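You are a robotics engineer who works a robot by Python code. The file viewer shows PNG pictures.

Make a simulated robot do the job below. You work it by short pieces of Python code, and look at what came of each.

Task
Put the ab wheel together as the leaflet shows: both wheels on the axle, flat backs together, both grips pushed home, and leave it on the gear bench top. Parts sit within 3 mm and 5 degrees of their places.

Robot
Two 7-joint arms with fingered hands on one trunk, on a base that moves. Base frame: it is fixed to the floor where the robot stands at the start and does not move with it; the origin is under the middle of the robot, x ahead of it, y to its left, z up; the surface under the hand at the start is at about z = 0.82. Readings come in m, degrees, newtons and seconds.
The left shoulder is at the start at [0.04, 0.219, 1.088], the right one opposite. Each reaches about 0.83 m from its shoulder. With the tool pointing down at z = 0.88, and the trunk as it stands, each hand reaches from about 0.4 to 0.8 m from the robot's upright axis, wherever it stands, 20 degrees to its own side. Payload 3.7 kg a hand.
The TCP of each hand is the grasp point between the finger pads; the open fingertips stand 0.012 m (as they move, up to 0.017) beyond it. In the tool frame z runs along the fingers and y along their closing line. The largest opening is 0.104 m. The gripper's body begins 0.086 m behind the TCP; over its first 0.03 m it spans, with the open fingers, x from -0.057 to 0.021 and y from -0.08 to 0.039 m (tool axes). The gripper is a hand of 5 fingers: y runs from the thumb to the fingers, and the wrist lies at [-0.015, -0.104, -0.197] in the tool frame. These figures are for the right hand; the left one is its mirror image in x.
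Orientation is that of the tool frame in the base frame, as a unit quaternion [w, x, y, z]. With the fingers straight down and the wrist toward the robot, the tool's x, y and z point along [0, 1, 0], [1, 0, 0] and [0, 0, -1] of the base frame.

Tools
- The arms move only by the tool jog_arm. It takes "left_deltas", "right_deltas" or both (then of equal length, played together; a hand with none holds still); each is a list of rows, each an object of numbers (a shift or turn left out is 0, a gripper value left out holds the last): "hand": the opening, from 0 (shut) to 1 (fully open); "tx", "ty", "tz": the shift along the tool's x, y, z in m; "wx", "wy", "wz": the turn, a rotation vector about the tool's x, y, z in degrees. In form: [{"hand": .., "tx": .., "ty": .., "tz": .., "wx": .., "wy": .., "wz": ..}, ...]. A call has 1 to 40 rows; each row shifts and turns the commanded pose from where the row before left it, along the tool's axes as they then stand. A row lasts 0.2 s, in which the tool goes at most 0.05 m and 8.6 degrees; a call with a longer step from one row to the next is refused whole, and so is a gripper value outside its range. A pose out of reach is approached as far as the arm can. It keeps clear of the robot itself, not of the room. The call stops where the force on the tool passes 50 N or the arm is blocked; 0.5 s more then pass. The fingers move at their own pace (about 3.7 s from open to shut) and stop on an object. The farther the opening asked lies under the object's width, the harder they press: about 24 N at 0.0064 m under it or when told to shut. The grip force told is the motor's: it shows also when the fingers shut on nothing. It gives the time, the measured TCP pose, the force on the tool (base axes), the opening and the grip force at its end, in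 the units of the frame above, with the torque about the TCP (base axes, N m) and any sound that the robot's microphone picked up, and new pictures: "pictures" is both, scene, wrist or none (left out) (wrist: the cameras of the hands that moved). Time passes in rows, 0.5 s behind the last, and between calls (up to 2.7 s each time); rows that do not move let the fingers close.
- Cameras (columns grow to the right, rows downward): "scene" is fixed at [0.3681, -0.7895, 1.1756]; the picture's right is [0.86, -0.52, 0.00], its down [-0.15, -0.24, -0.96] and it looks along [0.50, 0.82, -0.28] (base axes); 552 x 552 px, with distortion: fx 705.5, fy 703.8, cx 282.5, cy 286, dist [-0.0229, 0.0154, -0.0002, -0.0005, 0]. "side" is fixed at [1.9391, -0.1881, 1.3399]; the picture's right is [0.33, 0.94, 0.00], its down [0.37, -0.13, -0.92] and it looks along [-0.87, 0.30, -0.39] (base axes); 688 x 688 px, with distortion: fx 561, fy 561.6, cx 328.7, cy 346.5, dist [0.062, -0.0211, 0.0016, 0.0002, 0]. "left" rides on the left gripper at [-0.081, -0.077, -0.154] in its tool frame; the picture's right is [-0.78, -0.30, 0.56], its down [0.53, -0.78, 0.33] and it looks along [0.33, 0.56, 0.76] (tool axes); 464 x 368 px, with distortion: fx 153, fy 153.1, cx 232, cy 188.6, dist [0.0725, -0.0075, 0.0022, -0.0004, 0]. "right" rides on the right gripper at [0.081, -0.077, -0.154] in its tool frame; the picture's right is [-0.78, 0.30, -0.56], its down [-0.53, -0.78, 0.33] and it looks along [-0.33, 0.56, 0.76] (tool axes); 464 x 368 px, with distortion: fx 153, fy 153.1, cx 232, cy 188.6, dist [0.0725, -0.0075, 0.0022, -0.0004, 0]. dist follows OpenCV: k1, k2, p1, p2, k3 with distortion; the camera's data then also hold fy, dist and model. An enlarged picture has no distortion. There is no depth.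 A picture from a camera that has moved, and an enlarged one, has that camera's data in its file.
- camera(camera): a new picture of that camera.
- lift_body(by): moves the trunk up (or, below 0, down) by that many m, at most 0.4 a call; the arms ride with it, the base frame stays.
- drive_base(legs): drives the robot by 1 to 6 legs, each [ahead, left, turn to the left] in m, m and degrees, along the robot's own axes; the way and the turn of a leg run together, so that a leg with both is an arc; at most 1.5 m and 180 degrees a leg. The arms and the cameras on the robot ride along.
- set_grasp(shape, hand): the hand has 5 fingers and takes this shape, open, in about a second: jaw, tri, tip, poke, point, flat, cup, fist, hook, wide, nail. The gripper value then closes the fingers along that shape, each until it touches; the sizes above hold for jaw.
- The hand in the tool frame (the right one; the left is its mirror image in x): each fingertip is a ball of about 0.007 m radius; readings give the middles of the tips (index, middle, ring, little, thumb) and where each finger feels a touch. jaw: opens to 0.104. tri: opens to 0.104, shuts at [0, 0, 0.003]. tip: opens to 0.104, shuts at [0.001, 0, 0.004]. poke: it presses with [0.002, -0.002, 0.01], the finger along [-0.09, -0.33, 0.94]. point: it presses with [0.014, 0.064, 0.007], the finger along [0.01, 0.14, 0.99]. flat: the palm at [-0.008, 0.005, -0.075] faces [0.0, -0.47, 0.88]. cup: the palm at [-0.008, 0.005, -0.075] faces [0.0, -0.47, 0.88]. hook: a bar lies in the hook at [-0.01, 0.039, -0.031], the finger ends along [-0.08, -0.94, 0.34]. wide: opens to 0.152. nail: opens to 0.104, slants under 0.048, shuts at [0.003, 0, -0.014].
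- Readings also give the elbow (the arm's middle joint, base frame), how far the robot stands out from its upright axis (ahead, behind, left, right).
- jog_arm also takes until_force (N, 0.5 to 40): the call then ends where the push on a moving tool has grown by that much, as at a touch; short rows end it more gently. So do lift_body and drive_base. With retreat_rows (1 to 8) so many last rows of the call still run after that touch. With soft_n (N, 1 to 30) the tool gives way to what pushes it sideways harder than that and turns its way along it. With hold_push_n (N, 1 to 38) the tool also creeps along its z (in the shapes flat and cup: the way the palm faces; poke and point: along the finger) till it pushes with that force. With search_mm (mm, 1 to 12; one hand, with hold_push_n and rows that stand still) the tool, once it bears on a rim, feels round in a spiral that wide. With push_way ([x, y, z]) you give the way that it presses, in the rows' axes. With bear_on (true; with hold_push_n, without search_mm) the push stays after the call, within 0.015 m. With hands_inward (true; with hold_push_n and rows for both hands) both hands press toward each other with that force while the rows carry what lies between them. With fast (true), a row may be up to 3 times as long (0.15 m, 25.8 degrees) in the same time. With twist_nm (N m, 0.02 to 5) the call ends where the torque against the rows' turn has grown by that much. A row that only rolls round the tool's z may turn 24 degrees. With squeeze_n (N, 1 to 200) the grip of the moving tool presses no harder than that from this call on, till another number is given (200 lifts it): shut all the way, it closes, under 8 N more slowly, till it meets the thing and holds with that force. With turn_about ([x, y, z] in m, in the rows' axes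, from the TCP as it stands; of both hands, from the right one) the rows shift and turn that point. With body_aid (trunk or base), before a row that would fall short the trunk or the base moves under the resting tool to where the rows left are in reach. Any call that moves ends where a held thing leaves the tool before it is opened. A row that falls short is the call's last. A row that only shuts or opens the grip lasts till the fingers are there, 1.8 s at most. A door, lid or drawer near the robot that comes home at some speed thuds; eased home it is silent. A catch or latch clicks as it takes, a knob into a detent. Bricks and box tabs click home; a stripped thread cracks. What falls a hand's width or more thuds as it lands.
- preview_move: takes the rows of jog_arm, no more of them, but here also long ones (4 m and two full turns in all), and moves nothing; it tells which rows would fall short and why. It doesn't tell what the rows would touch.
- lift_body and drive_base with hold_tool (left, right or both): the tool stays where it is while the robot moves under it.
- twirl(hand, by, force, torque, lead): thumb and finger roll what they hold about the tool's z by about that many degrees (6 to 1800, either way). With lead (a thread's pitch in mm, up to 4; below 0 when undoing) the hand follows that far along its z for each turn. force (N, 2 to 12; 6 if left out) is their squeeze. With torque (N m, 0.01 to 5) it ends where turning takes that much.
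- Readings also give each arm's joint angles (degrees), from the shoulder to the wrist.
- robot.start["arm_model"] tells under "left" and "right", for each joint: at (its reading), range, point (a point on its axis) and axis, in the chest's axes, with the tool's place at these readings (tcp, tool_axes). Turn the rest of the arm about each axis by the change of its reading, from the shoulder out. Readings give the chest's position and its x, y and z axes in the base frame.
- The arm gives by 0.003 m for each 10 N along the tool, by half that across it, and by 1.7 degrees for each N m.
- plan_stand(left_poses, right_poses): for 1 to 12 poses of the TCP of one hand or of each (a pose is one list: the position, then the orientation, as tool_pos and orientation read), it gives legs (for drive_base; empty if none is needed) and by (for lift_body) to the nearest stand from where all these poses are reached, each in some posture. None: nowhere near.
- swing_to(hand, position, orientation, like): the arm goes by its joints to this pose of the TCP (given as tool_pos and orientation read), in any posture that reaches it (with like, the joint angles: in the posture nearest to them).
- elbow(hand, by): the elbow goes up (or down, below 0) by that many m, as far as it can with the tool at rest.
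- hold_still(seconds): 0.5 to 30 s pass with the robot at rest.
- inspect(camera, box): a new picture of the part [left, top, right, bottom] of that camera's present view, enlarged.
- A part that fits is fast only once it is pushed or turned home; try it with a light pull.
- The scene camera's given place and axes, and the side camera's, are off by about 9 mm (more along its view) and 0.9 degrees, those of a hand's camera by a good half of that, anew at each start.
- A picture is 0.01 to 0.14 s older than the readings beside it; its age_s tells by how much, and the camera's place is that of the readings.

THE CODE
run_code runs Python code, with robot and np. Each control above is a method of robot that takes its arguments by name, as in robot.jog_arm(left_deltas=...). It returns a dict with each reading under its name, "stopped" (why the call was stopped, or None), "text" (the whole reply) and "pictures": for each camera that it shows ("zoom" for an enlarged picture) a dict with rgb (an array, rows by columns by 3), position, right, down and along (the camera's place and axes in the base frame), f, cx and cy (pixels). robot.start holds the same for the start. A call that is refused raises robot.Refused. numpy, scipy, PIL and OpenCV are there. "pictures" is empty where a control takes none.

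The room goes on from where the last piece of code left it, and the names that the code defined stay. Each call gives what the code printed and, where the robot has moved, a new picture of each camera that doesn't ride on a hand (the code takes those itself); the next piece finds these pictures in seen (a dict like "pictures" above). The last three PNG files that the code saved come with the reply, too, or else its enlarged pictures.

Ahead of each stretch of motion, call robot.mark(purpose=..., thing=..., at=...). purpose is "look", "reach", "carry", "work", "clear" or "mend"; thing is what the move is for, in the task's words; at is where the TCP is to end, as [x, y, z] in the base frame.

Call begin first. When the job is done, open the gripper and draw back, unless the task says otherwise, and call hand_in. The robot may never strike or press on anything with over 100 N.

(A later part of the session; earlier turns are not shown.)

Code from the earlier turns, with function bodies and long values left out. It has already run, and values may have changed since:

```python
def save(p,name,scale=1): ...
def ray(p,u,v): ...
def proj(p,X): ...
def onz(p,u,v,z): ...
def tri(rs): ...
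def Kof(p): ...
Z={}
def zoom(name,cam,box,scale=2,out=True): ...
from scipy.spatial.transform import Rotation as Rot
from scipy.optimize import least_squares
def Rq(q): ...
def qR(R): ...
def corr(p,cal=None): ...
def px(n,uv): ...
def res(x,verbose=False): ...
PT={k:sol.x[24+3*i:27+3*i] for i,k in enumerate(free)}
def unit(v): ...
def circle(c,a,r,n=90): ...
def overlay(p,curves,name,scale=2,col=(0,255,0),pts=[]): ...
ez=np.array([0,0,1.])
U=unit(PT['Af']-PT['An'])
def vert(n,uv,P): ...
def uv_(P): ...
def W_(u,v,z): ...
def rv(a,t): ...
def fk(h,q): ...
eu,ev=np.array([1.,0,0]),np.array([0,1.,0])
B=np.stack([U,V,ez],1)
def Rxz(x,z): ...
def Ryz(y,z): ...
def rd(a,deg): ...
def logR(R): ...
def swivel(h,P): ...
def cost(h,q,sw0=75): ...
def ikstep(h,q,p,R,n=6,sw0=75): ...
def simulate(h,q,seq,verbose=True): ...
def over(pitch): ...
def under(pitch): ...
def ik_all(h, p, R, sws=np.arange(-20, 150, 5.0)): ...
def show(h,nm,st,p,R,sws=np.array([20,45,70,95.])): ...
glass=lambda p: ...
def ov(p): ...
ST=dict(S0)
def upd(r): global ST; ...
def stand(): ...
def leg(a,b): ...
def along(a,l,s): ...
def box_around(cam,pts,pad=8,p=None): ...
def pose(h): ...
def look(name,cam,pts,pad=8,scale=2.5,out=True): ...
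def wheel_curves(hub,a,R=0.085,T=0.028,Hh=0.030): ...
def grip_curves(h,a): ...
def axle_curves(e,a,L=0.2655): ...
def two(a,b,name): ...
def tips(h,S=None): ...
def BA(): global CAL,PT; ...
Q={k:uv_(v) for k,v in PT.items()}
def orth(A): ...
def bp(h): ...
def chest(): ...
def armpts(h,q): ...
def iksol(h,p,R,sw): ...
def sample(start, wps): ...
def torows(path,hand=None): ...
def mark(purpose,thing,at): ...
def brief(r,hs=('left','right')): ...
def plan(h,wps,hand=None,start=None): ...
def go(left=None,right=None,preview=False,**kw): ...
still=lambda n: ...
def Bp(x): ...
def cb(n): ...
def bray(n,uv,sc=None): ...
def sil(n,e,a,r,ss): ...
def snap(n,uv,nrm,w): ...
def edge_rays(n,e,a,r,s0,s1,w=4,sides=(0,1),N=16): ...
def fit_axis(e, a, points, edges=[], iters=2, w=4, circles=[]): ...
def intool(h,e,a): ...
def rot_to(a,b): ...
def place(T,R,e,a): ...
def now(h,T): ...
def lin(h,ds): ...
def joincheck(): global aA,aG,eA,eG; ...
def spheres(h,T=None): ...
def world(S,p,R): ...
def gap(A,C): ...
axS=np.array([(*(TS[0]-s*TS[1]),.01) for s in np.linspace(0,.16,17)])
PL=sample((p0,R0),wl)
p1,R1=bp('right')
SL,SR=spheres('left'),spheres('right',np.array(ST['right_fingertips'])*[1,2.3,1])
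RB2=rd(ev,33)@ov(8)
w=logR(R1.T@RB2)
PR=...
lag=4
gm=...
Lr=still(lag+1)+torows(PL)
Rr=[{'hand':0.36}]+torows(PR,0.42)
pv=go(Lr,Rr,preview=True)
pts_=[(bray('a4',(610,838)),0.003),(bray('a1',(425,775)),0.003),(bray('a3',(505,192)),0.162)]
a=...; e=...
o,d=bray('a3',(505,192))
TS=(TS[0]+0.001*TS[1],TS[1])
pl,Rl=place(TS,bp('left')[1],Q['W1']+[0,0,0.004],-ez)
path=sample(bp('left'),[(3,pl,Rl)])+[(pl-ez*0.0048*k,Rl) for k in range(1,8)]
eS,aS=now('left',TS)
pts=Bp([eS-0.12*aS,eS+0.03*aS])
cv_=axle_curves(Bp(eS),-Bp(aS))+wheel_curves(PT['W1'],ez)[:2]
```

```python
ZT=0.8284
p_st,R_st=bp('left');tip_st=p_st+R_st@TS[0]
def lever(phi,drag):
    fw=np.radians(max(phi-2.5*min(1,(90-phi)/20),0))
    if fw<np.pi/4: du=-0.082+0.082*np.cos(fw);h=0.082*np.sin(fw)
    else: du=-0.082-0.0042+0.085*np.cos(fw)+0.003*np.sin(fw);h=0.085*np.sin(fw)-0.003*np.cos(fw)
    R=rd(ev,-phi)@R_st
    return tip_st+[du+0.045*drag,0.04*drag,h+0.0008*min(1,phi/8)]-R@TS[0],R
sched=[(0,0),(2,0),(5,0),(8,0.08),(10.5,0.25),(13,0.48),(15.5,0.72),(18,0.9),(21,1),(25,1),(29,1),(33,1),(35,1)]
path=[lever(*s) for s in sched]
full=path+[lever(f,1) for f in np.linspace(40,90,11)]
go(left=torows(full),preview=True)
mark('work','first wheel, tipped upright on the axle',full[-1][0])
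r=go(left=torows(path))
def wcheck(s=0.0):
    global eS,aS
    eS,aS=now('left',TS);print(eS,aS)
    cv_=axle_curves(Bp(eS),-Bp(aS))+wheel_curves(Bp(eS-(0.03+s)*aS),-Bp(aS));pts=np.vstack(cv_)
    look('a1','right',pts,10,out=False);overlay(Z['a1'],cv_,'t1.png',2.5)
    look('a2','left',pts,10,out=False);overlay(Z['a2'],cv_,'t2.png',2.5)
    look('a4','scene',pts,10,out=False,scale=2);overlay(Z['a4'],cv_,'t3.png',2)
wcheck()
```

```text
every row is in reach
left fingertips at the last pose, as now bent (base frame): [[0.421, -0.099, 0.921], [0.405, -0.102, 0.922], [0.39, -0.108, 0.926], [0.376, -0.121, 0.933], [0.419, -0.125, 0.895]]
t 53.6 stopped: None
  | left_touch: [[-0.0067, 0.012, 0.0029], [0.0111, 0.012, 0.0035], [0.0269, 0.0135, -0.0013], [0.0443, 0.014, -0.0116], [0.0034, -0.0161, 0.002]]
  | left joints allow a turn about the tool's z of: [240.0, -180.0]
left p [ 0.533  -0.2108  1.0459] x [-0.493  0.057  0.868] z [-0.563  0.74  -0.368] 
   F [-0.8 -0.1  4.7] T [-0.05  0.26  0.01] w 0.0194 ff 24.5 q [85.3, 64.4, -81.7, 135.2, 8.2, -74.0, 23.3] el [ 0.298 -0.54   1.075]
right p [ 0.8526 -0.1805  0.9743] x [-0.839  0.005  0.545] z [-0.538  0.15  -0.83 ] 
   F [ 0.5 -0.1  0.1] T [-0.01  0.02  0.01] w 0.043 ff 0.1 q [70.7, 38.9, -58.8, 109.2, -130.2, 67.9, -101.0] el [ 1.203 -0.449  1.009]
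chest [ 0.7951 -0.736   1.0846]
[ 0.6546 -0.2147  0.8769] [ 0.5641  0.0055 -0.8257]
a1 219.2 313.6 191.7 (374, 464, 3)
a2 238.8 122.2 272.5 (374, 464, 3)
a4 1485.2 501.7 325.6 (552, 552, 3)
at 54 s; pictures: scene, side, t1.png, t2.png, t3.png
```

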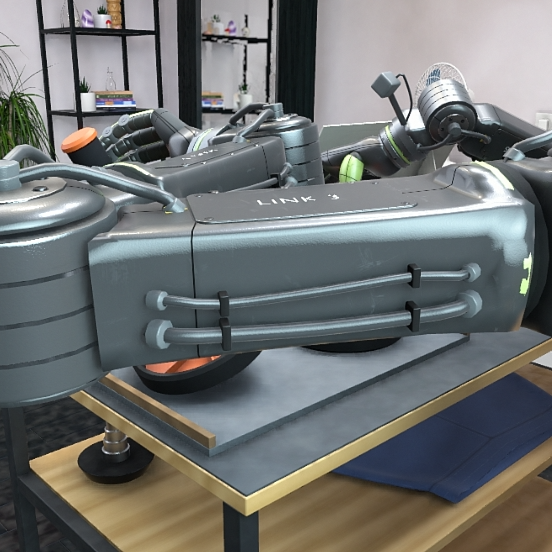

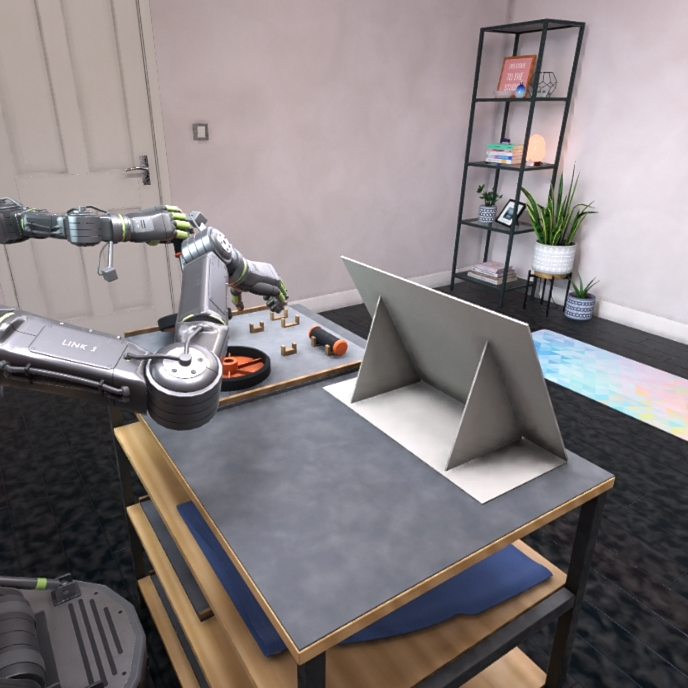

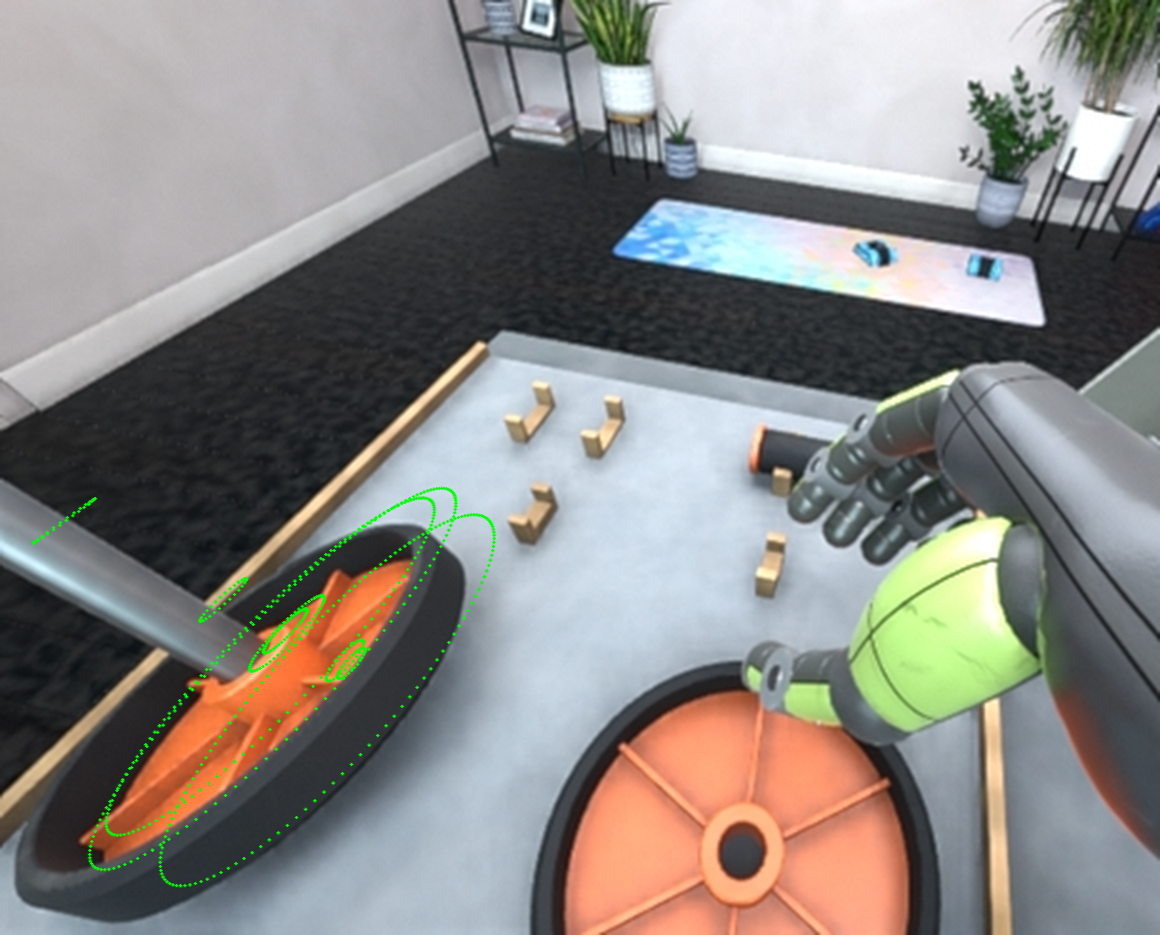

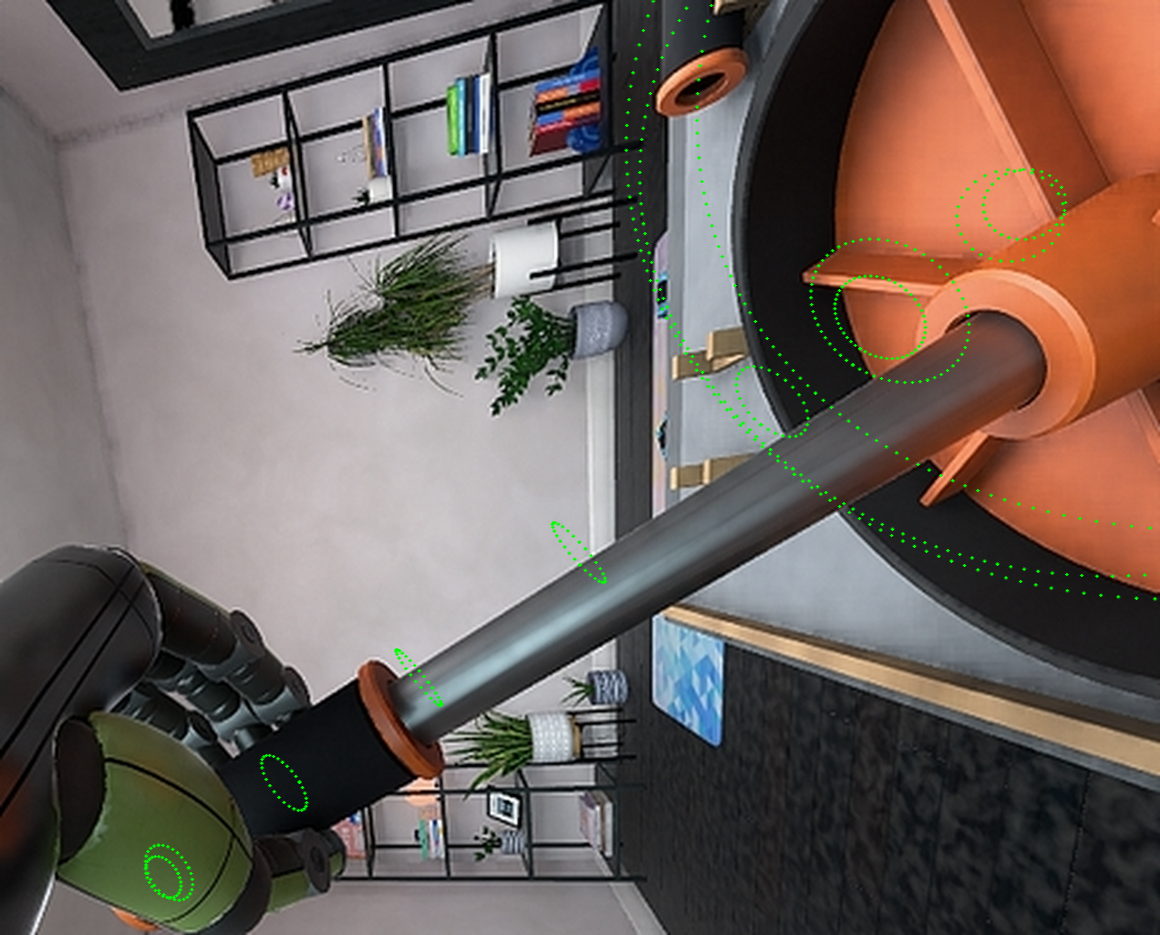

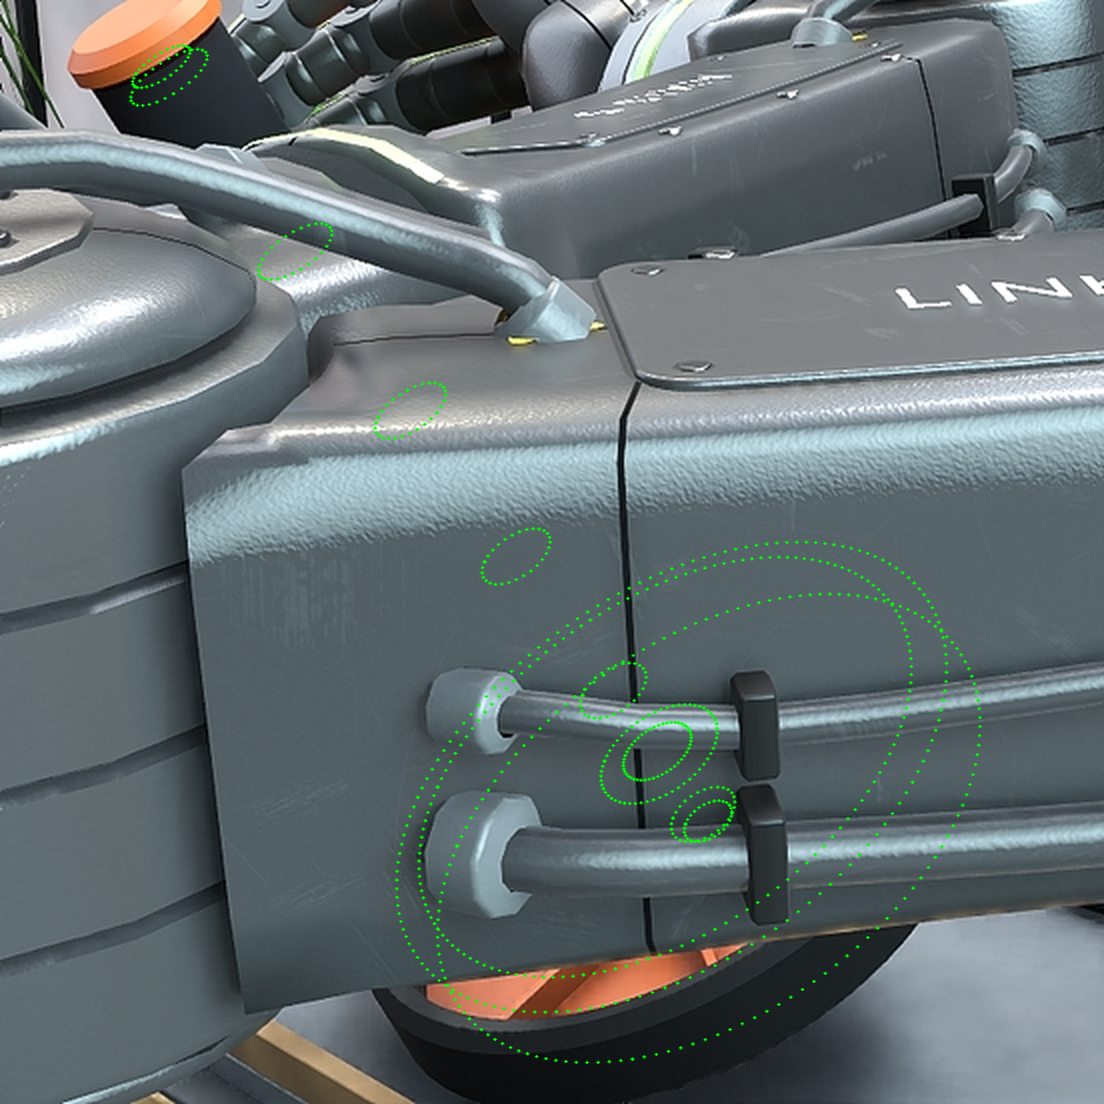

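```python
print(ST['left_fingertips'])
def s_of(e,a,ry): o,d=ry;return np.linalg.lstsq(np.stack([a,-d],1),o-e,rcond=None)[0][0]
hub0,_=tri([bray('a2',(1002,357)),bray('a1',(245,665))]);print(hub0,_)
col=eS-0.164*aS;a=unit(hub0-col)
e,a=fit_axis(col,a,[(bray('a2',(405,712)),0),(bray('a2',(1002,357)),0.134),(bray('a1',(245,665)),0.134),(bray('a4',(140,28)),-0.11)]);print(e,a)
e,a=fit_axis(e,a,[(bray('a2',(405,712)),0),(bray('a4',(140,28)),-0.11)],[('a2',0.01,0.01,0.125),('a1',0.01,0.06,0.125)],w=5,iters=3);print(e,a,np.degrees(np.arccos(-a[2])))
sh=s_of(e,a,bray('a2',(1002,357)));print('hub s',sh,s_of(e,a,bray('a1',(245,665))))
T2=intool('left',e+0.164*a,a);print(T2,TS,intool('left',e,a)[0],TS[0]-0.164*TS[1])
dn=unit(-ez+a[2]*a);piv=e+(sh+0.03)*a+0.082*dn;print('pivot',piv)
cv_=axle_curves(Bp(e+0.164*a),-Bp(a))+wheel_curves(Bp(e+sh*a),-Bp(a))
overlay(Z['a1'],cv_,'t1.png',2.5);overlay(Z['a4'],cv_,'t3.png',2)
```

```text
[[-0.0064, 0.0167, 0.0041], [0.0113, 0.0176, 0.0039], [0.0275, 0.018, -0.0002], [0.0443, 0.0172, -0.0118], [0.003, -0.0212, 0.0031]]
[ 0.6235 -0.2296  0.8893] [0.0006, 0.0006]
point res mm [3.25 2.51 2.46 0.7 ] edges 0 med mm None
[ 0.5575 -0.221   1.0092] [ 0.494  -0.0761 -0.8661]
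point res mm [2.2  7.93] edges 36 med mm 0.21793795830751372
[ 0.5538 -0.2188  1.0123] [ 0.539  -0.0735 -0.8391] 32.95713989000405
hub s 0.14114476175609492 0.1392432577762404
(array([-0.2036,  0.0021, -0.0132]), array([-0.9984,  0.0295, -0.0488])) (array([-0.2069,  0.0219, -0.0092]), array([-0.9946,  0.1034, -0.0094])) [-0.0399 -0.0027 -0.0052] [-0.0438  0.005  -0.0076]
pivot [ 0.5778 -0.222   0.8241]
at 54 s; pictures: t1.png, t3.png
```

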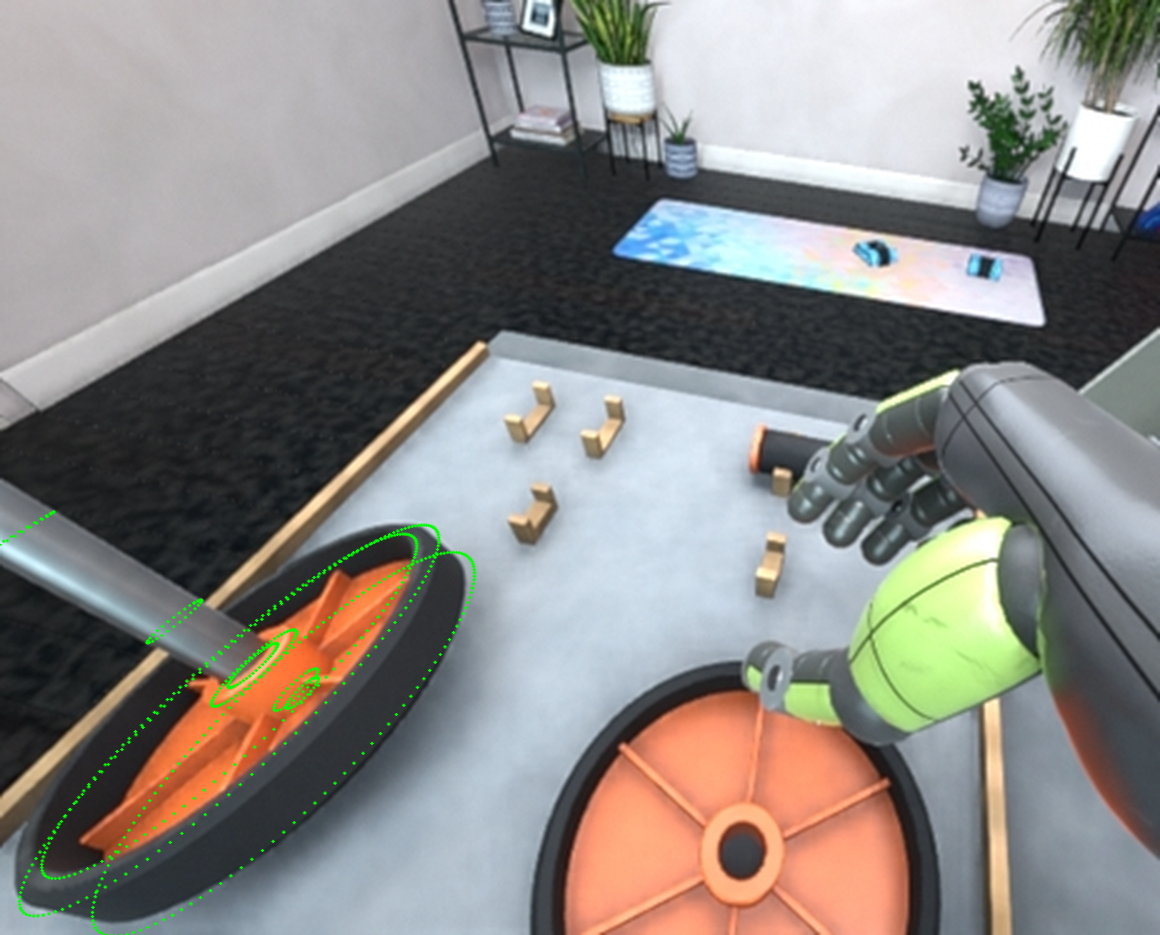

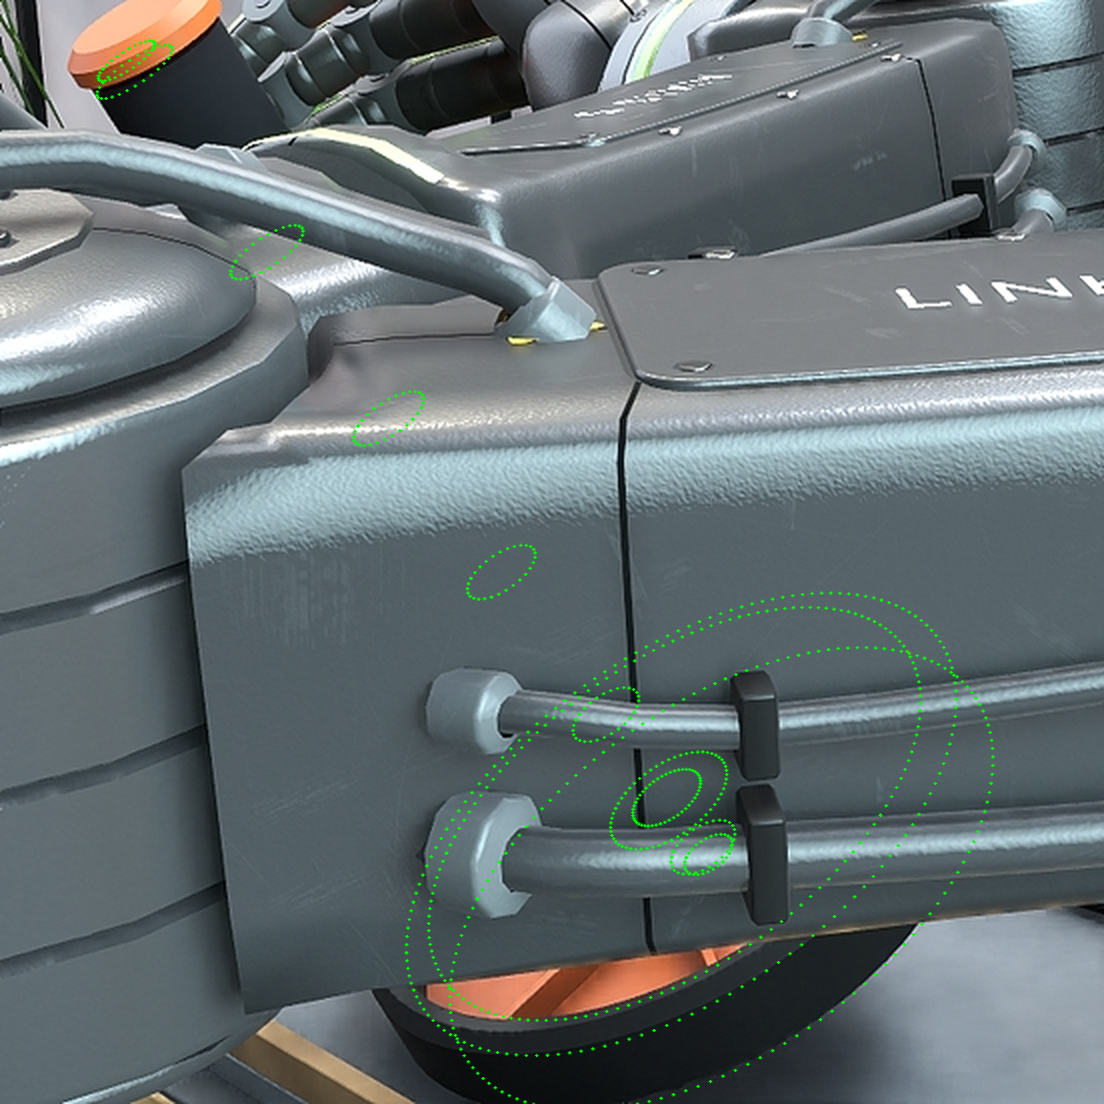

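```python
cs=[(bray('a1',p),0.027,0.085) for p in [(465,590),(440,660),(350,770),(250,855),(130,918)]]+[(bray('a1',p),0.005,0.085) for p in [(16,880)]]+[(bray('a4',p),0.027,0.085) for p in [(915,925),(800,1035),(680,1098)]]+[(bray('a4',(375,993)),0.005,0.085)]
hw,aw=fit_axis(hub0,[0.41,-0.06,-0.91],[(bray('a2',(1002,357)),0),(bray('a1',(245,665)),0)],circles=cs);print(hw,aw,np.degrees(np.arccos(-aw[2])))
dn=unit(-ez+aw[2]*aw);piv=hw+0.03*aw+0.082*dn;print('pivot',piv)
e,a=fit_axis(col,a,[(bray('a2',(405,712)),0),(bray('a2',(1002,357)),0.14),(bray('a1',(245,665)),0.14),(bray('a4',(140,22)),-0.11)]);print(e,a,np.degrees(np.arccos(-a[2])),(hw-e)@a)
print(intool('left',e,a))
cv_=axle_curves(Bp(e+0.164*a),-Bp(a))+wheel_curves(Bp(hw),-Bp(aw))+grip_curves(Bp(e),-Bp(a))
overlay(Z['a1'],cv_,'t1.png',2);overlay(Z['a2'],cv_,'t2.png',2.5)
```

```text
point res mm [1.53 0.86] edges 0 med mm 0.525952405663153
[ 0.6227 -0.2283  0.8888] [ 0.4868 -0.0806 -0.8698] 29.567705228221072
pivot [ 0.5669 -0.219   0.8222]
point res mm [1.27 0.51 0.87 1.3 ] edges 0 med mm None
[ 0.5558 -0.2202  1.0113] [ 0.4862 -0.0671 -0.8713] 29.395739315376932 0.13979245270550297
(array([-0.0419, -0.0026, -0.007 ]), array([-0.9999, -0.012 , -0.0026]))
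at 54 s; pictures: t1.png, t2.png
```

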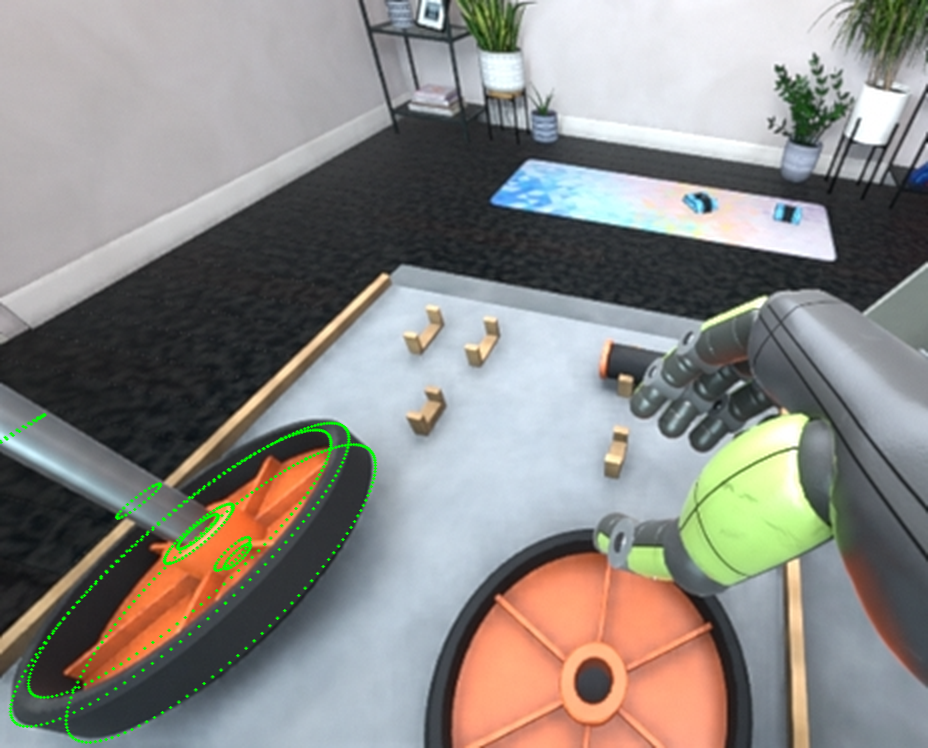

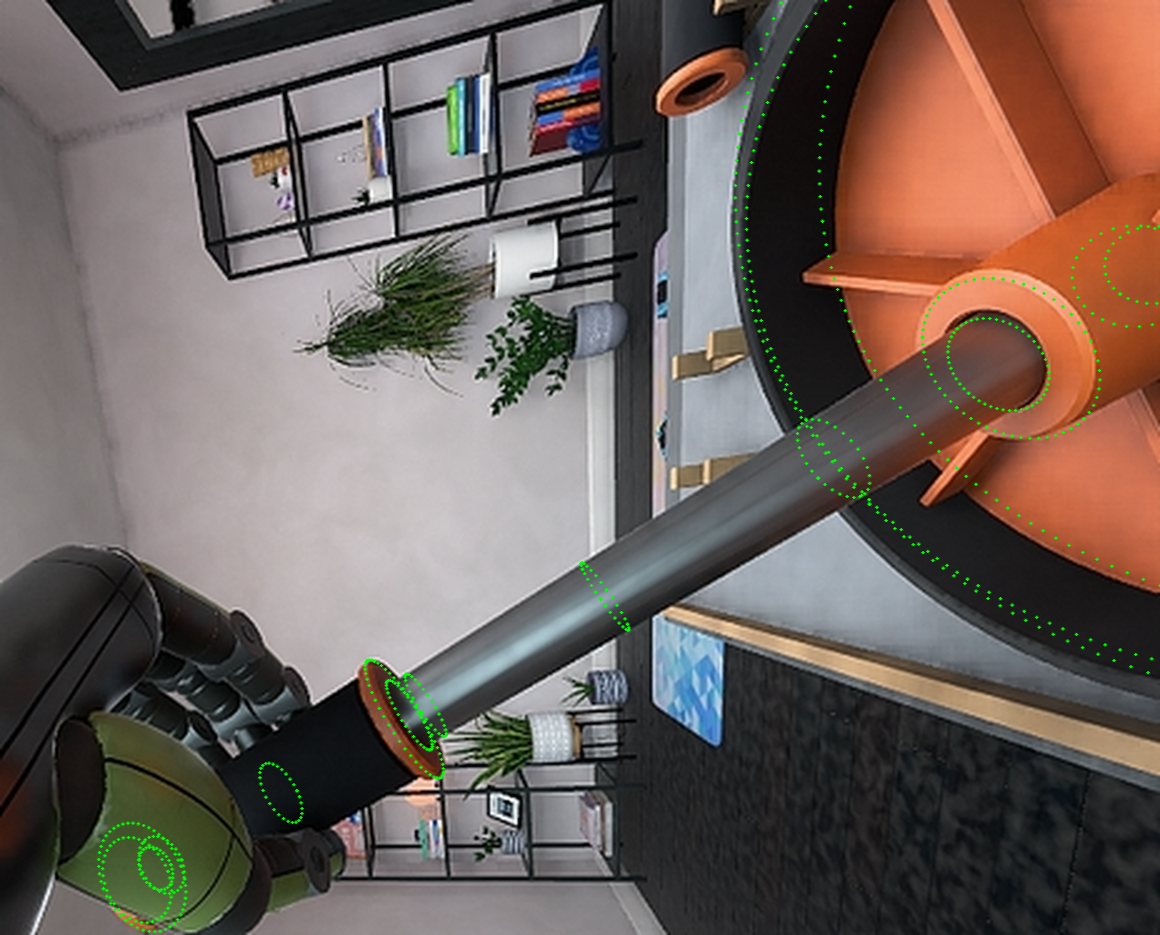

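```python
pc,Rc=lever(35,1);piv=np.array([0.563,-0.22,ZT])
angs=[0,2,6,11,16.5,22,27.5,33,38.5,44,49,53.5,57,59,60]
endp=piv+rd(ev,-60)@(pc-piv);goal=np.array([0.374,-0.216,0.9095]);print(endp,goal-endp)
path=[]
for t in angs:
    k=np.clip((t-30)/30,0,1)**1.6
    path.append((piv+rd(ev,-t)@(pc-piv)+(goal-endp)*np.array([k,t/60,t/60]),rd(ev,-t*58/60)@Rc))
RB3=rd(ez,-6)@RB2
Rr=still(3)+plan('right',[(7,[0.745,-0.205,0.935],rd(ez,-3)@RB2),(14,[0.625,-0.222,0.914],RB3)],hand=0.36)
Lr=torows(path)
pv=go(Lr,Rr,preview=True)
if pv['text'].startswith('every row'):
    mark('work','first wheel, tipped upright on the axle',goal)
    r=go(Lr,Rr)
    TS=(np.array([-0.206,0.008,-0.008]),unit([-0.999,0.04,-0.005]))
    wcheck(-0.006)
```

```text
[ 0.3638 -0.2102  0.91  ] [ 0.0102 -0.0058 -0.0005]
every row is in reach
left fingertips at the last pose, as now bent (base frame): [[0.419, -0.106, 0.919], [0.402, -0.109, 0.92], [0.386, -0.114, 0.924], [0.371, -0.126, 0.932], [0.413, -0.133, 0.893]]
right fingertips at the last pose, as now bent (base frame): [[0.652, -0.04, 0.918], [0.666, -0.038, 0.908], [0.683, -0.037, 0.902], [0.702, -0.034, 0.904], [0.661, -0.098, 0.908]]
t 58.1 stopped: None
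  | left_touch: [[-0.0059, 0.0134, 0.0026], [0.0115, 0.0124, 0.002], [0.0277, 0.011, -0.001], [0.0431, 0.0101, -0.0123], [0.0, -0.0161, 0.0025]]
  | left joints allow a turn about the tool's z of: [10.0, -150.0]
  | right joints allow a turn about the tool's z of: [110.0, -170.0]
left p [ 0.3741 -0.2151  0.9096] x [-0.997  0.066  0.036] z [ 0.024  0.737 -0.675] 
   F [ 0.3  0.5 -2.3] T [0.02 0.21 0.04] w 0.0197 ff 23.7 q [65.1, 91.4, -89.3, 113.2, -47.7, -25.8, 130.9] el [ 0.261 -0.687  1.084]
right p [ 0.6247 -0.2233  0.9148] x [-0.835  0.085  0.543] z [-0.522  0.186 -0.832] 
   F [ 0.5  0.2 -0.2] T [0.03 0.04 0.03] w 0.0381 ff 0.0 q [78.5, 4.0, -82.9, 95.3, -150.4, 76.1, -67.2] el [ 1.019 -0.387  1.024]
chest [ 0.7936 -0.735   1.0871]
[ 0.5799 -0.2291  0.9134] [ 0.9991 -0.0423 -0.0033]
a1 313.9 449.0 119.0 (374, 464, 3)
a2 203.2 186.4 234.2 (374, 464, 3)
a4 1739.5 698.7 205.1 (552, 552, 3)
at 58 s; pictures: scene, side, t1.png, t2.png, t3.png
```

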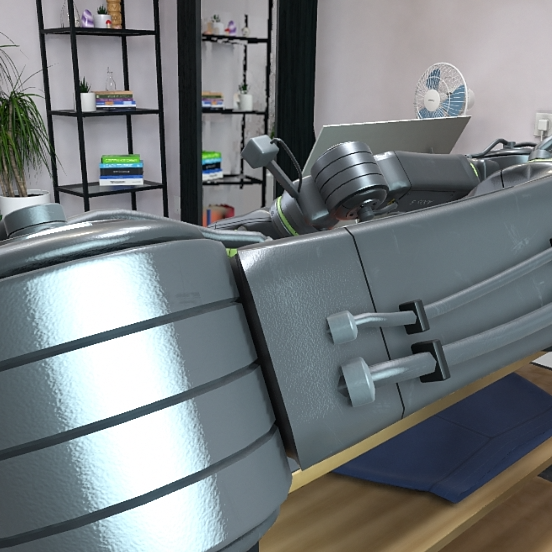

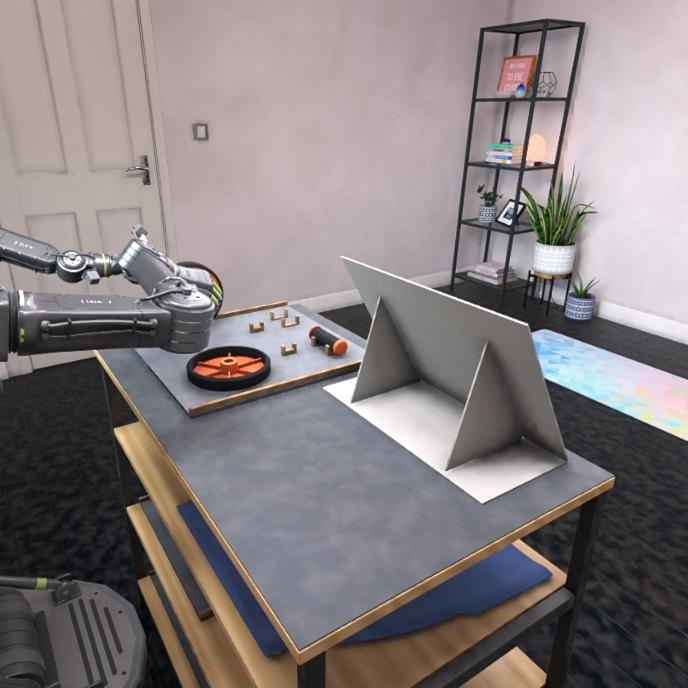

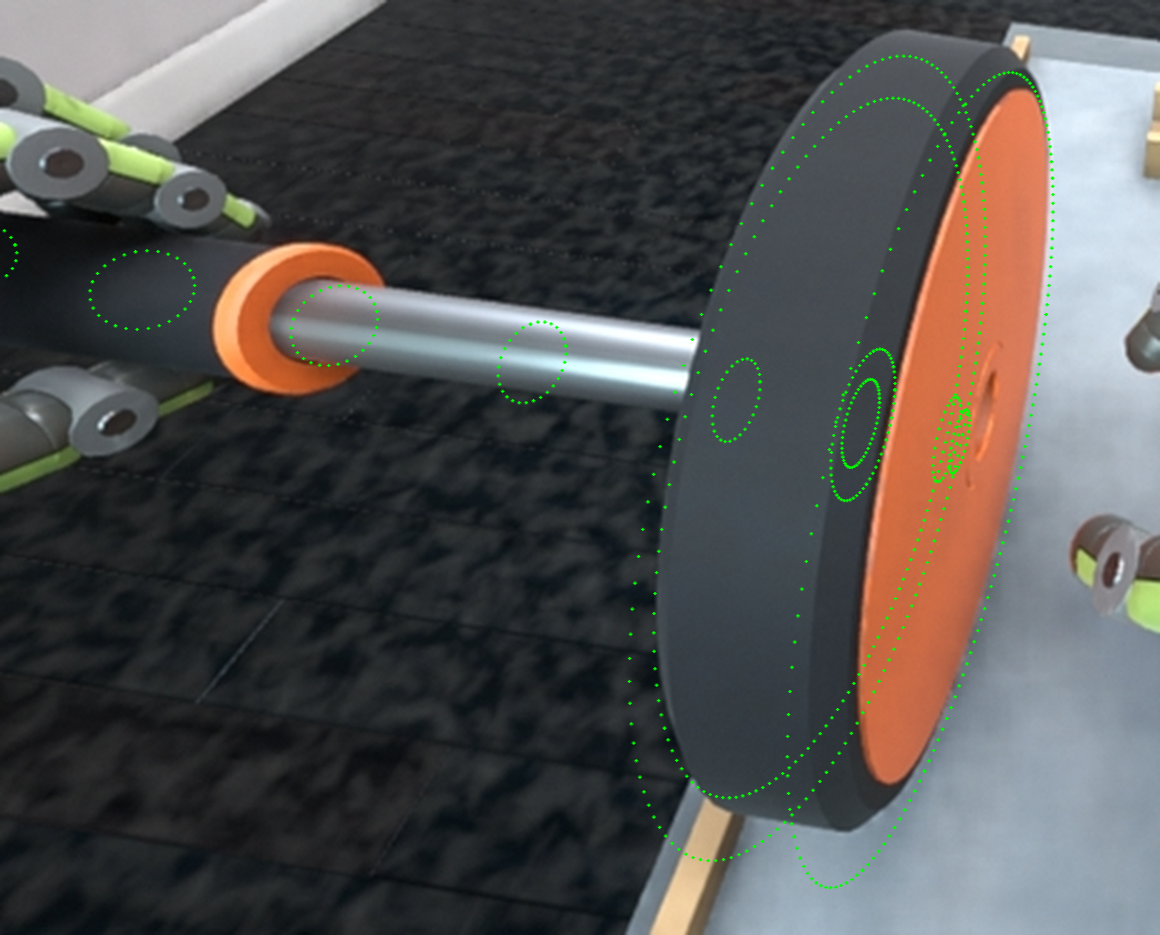

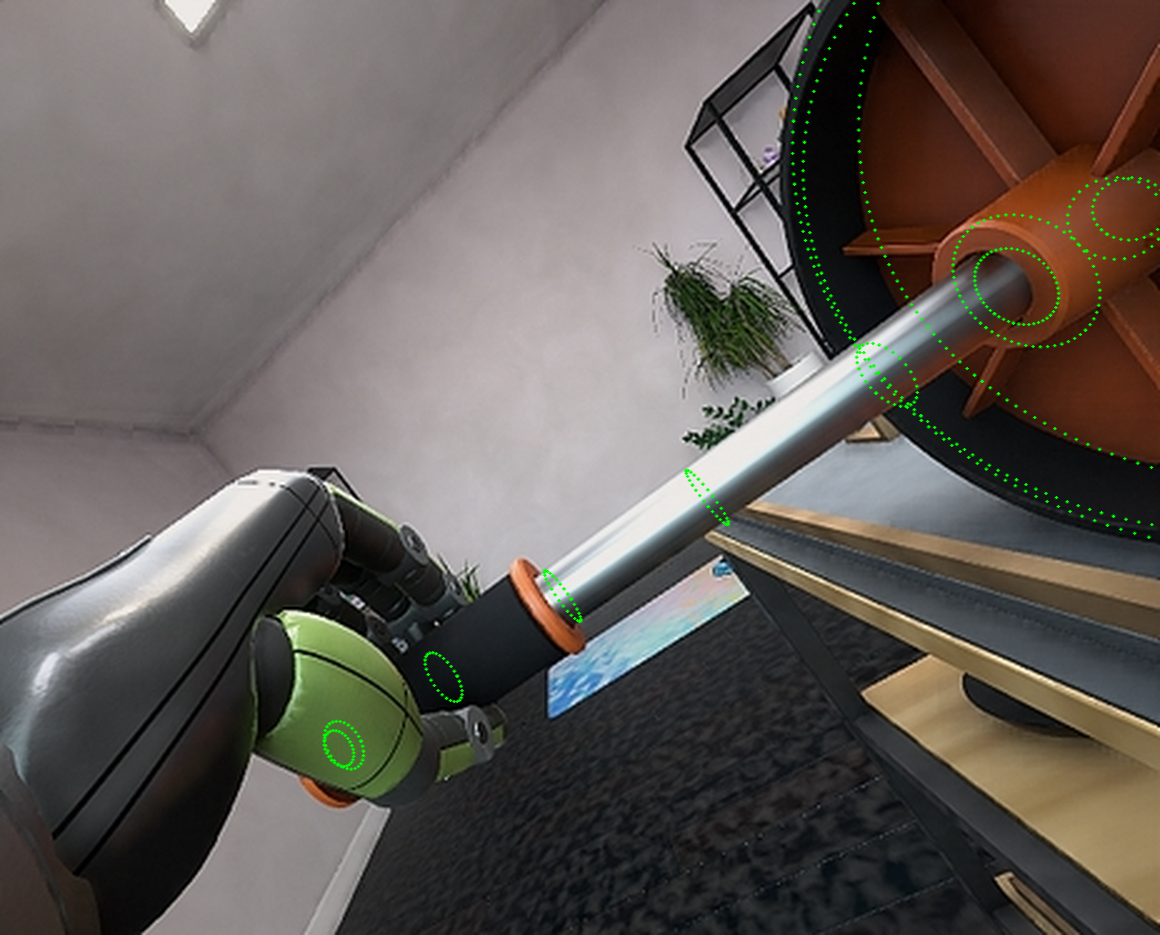

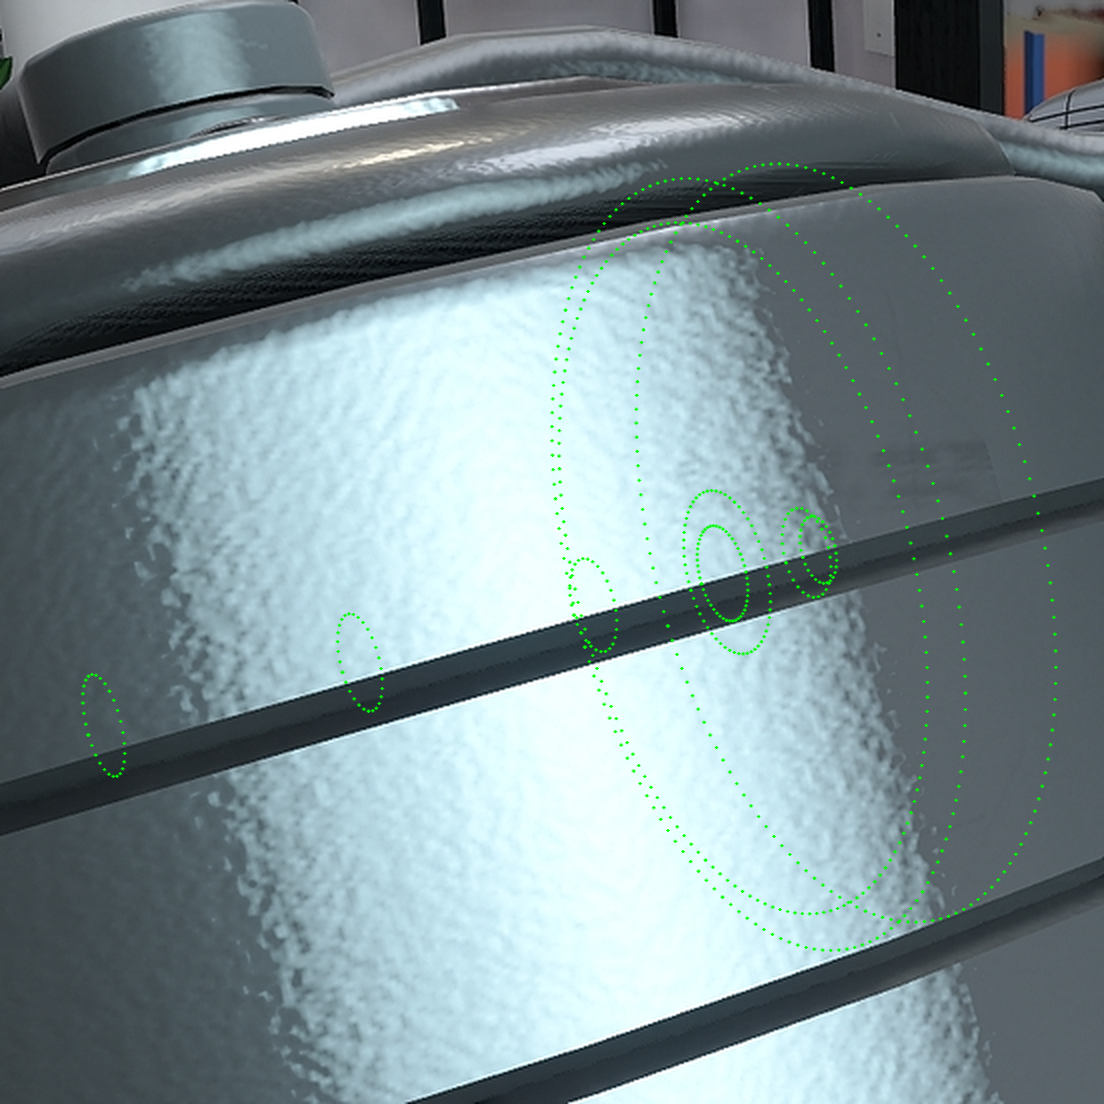

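```python
print(tri([bray('a1',(315,321)),bray('a2',(549,602))]))
e,a=fit_axis(eS-0.164*aS,aS,[(bray('a1',(315,321)),0),(bray('a2',(549,602)),0),(bray('a2',(992,288)),0.14),(bray('a1',(986,414)),0.17)]);print(e,a)
e,a=fit_axis(e,a,[(bray('a1',(315,321)),0),(bray('a2',(549,602)),0)],[('a2',0.01,0.01,0.125),('a1',0.01,0.02,0.095)],w=3,iters=3);print(e,a)
sf=s_of(e,a,bray('a1',(986,414)));print(sf,s_of(e,a,bray('a2',(992,288))));fc=e+sf*a;print('flat centre',fc)
TS=intool('left',e+0.164*a,a);print(TS)
def fit_disc(c,a,rays_,r):
    b1=unit(np.cross(a,[.3,.5,.8]));b2=np.cross(a,b1)
    def res(x):
        A=unit(a+x[0]*b1+x[1]*b2);out=[]
        for o,d in rays_:
            C=circle(c+x[2:5],A,r,3000);out.append(np.linalg.norm(np.cross(C-o,d),axis=1).min()*np.sign(np.linalg.norm(o+d*((c+x[2:5]-o)@A)/(d@A)-c-x[2:5])-r))
        return np.r_[np.array(out)/0.0003,x[2:5]/0.001]
    s=least_squares(res,np.ones(5)*1e-4,diff_step=0.3);print(s.fun.round(1));return c+s.x[2:5],unit(a+s.x[0]*b1+s.x[1]*b2)
fc2,nw=fit_disc(fc,a,[bray('a1',p) for p in [(1025,90),(955,190),(895,380),(860,670),(890,783),(975,610),(1035,350)]],0.076);print(fc2,nw)
Tb=tips('right')@B;print(Tb,(Tb-fc)@nw)
```

```text
(array([ 0.4166, -0.2225,  0.9146]), [0.0, 0.0])
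point res mm [0.22 0.7  0.46 0.96] edges 0 med mm None
[ 0.4158 -0.2221  0.9142] [ 0.9999 -0.0042  0.0099]
point res mm [0.71 0.69] edges 62 med mm 0.15855772251565595
[ 0.4161 -0.2215  0.9138] [1.     0.0071 0.0032]
0.16835442311943888 0.14166335998185978
flat centre [ 0.5844 -0.2203  0.9143]
(array([-0.2055,  0.0146, -0.0021]), array([-0.9966,  0.0781,  0.027 ]))
[ 0.5 -0.2  1.5 -1.2  1.2 -1.   0.6 -0.2 -1.9  1. ]
[ 0.5842 -0.2222  0.9153] [ 0.9996 -0.0174 -0.0235]
[[ 0.623  -0.1975  0.9161]
 [ 0.6367 -0.1984  0.907 ]
 [ 0.6526 -0.2003  0.9016]
 [ 0.6722 -0.2023  0.9024]
 [ 0.6191 -0.25    0.9077]] [0.0382 0.052  0.0681 0.0878 0.0353]
at 58 s; pictures: none, as the robot has not moved
```

```python
p1,R1=bp('right');Tt=np.array(ST['right_fingertips']);mid=(Tt[0]+Tt[4])/2
Rb=rd(ez,3.7)@R1;pb=np.array([0.5925,-0.2212,0.9145])-Rb@mid
axW=np.array([(u,-0.2215,0.914,.01) for u in np.linspace(0.59,0.725,28)]);print('gap',gap(axW,world(spheres('right'),pb,Rb)),(pb+Tt@Rb.T))
p0,R0=bp('left');print('hands',gap(world(spheres('left'),p0+0.147*eu,R0),world(spheres('right'),pb,Rb)))
mark('reach','first wheel, flat back',pb)
r=go(right=plan('right',[(4,pb,Rb)]))
rows=lin('left',[[0.005,0,0]]*30)
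pv=go(left=rows,preview=True)
if pv['text'].startswith('every row'):
    mark('work','axle through the first wheel',p0+0.146*eu)
    r=go(left=rows,until_force=7)
    eS,aS=now('left',TS);print(eS,aS)
    cv_=axle_curves(Bp(eS),-Bp(aS));pts=np.vstack(cv_+wheel_curves(Bp(fc-0.03*eu),-U))
    look('a1','right',pts,10,out=False);overlay(Z['a1'],cv_,'t1.png',2.5)
    look('a2','left',pts,10,out=False);overlay(Z['a2'],cv_,'t2.png',2.5)
```

```text
gap 0.008338463565842856 [[ 0.5927 -0.1949  0.9187]
 [ 0.6064 -0.1949  0.9096]
 [ 0.6224 -0.1957  0.9042]
 [ 0.6422 -0.1964  0.9051]
 [ 0.5923 -0.2475  0.9103]]
hands 0.04845111179848438
t 59.3 stopped: None
  | left_touch: [[-0.006, 0.0127, 0.0017], [0.0116, 0.0123, 0.0019], [0.028, 0.011, -0.0013], [0.0433, 0.0102, -0.0111], [0.0, -0.0162, 0.0021]]
  | right joints allow a turn about the tool's z of: [80.0, -150.0]
left p [ 0.3741 -0.215   0.9096] x [-0.997  0.066  0.036] z [ 0.024  0.738 -0.675] 
   F [ 0.3  0.7 -1.9] T [-0.01  0.18  0.  ] w 0.0197 ff 23.9 q [65.1, 91.4, -89.3, 113.2, -47.7, -25.8, 130.9] el [ 0.261 -0.687  1.084]
right p [ 0.5971 -0.2203  0.9161] x [-0.84   0.032  0.542] z [-0.532  0.153 -0.833] 
   F [-0.1 -0.2  0.1] T [ 0.01 -0.    0.  ] w 0.0381 ff 0.1 q [79.2, 0.4, -83.1, 89.8, -148.8, 71.8, -70.5] el [ 0.997 -0.384  1.03 ]
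chest [ 0.7932 -0.735   1.0871]
every row is in reach
left fingertips at the last pose, as now bent (base frame): [[0.564, -0.07, 0.921], [0.548, -0.073, 0.922], [0.532, -0.079, 0.925], [0.519, -0.092, 0.932], [0.562, -0.096, 0.895]]
t 66.0 stopped: stopped in row 30 (left hand): the force on the tool changed by as much as was asked; the commanded pose now lies on the row's line, as far along as the tool got
  | left_touch: [[-0.007, 0.013, 0.0019], [0.0112, 0.0123, 0.0019], [0.0281, 0.0118, -0.0017], [0.0431, 0.0107, -0.0115], [0.0012, -0.0161, 0.0009]]
  | right_touch: [[0.0098, 0.0274, 0.0118], -, -, -, [0.0032, -0.0309, 0.011]]
  | left joints allow a turn about the tool's z of: [50.0, -100.0]
  | stopped in row 30 (left hand): the force on the tool changed by as much as was asked; the commanded pose now lies on the row's line, as far along as the tool got
left p [ 0.5167 -0.2133  0.9127] x [-0.998  0.061  0.034] z [ 0.022  0.739 -0.674] 
   F [-2.7 -0.4 -4.3] T [ 0.07  0.24 -0.05] w 0.0183 ff 23.9 q [68.1, 76.2, -92.1, 128.1, -24.2, -51.1, 102.8] el [ 0.275 -0.614  1.051]
right p [ 0.6005 -0.2192  0.9166] x [-0.841  0.04   0.539] z [-0.528  0.155 -0.835] 
   F [ 2.5 -0.1  0.2] T [-0.04  0.01 -0.01] w 0.0359 ff 0.0 q [79.4, 0.7, -83.0, 90.1, -148.5, 72.5, -70.5] el [ 0.997 -0.383  1.033]
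chest [ 0.7939 -0.7347  1.0867]
[ 0.7226 -0.2176  0.9179] [0.9999 0.0118 0.0055]
a1 294.7 230.0 127.3 (374, 464, 3)
a2 243.0 116.2 214.8 (374, 464, 3)
at 66 s; pictures: scene, side, t1.png, t2.png
```

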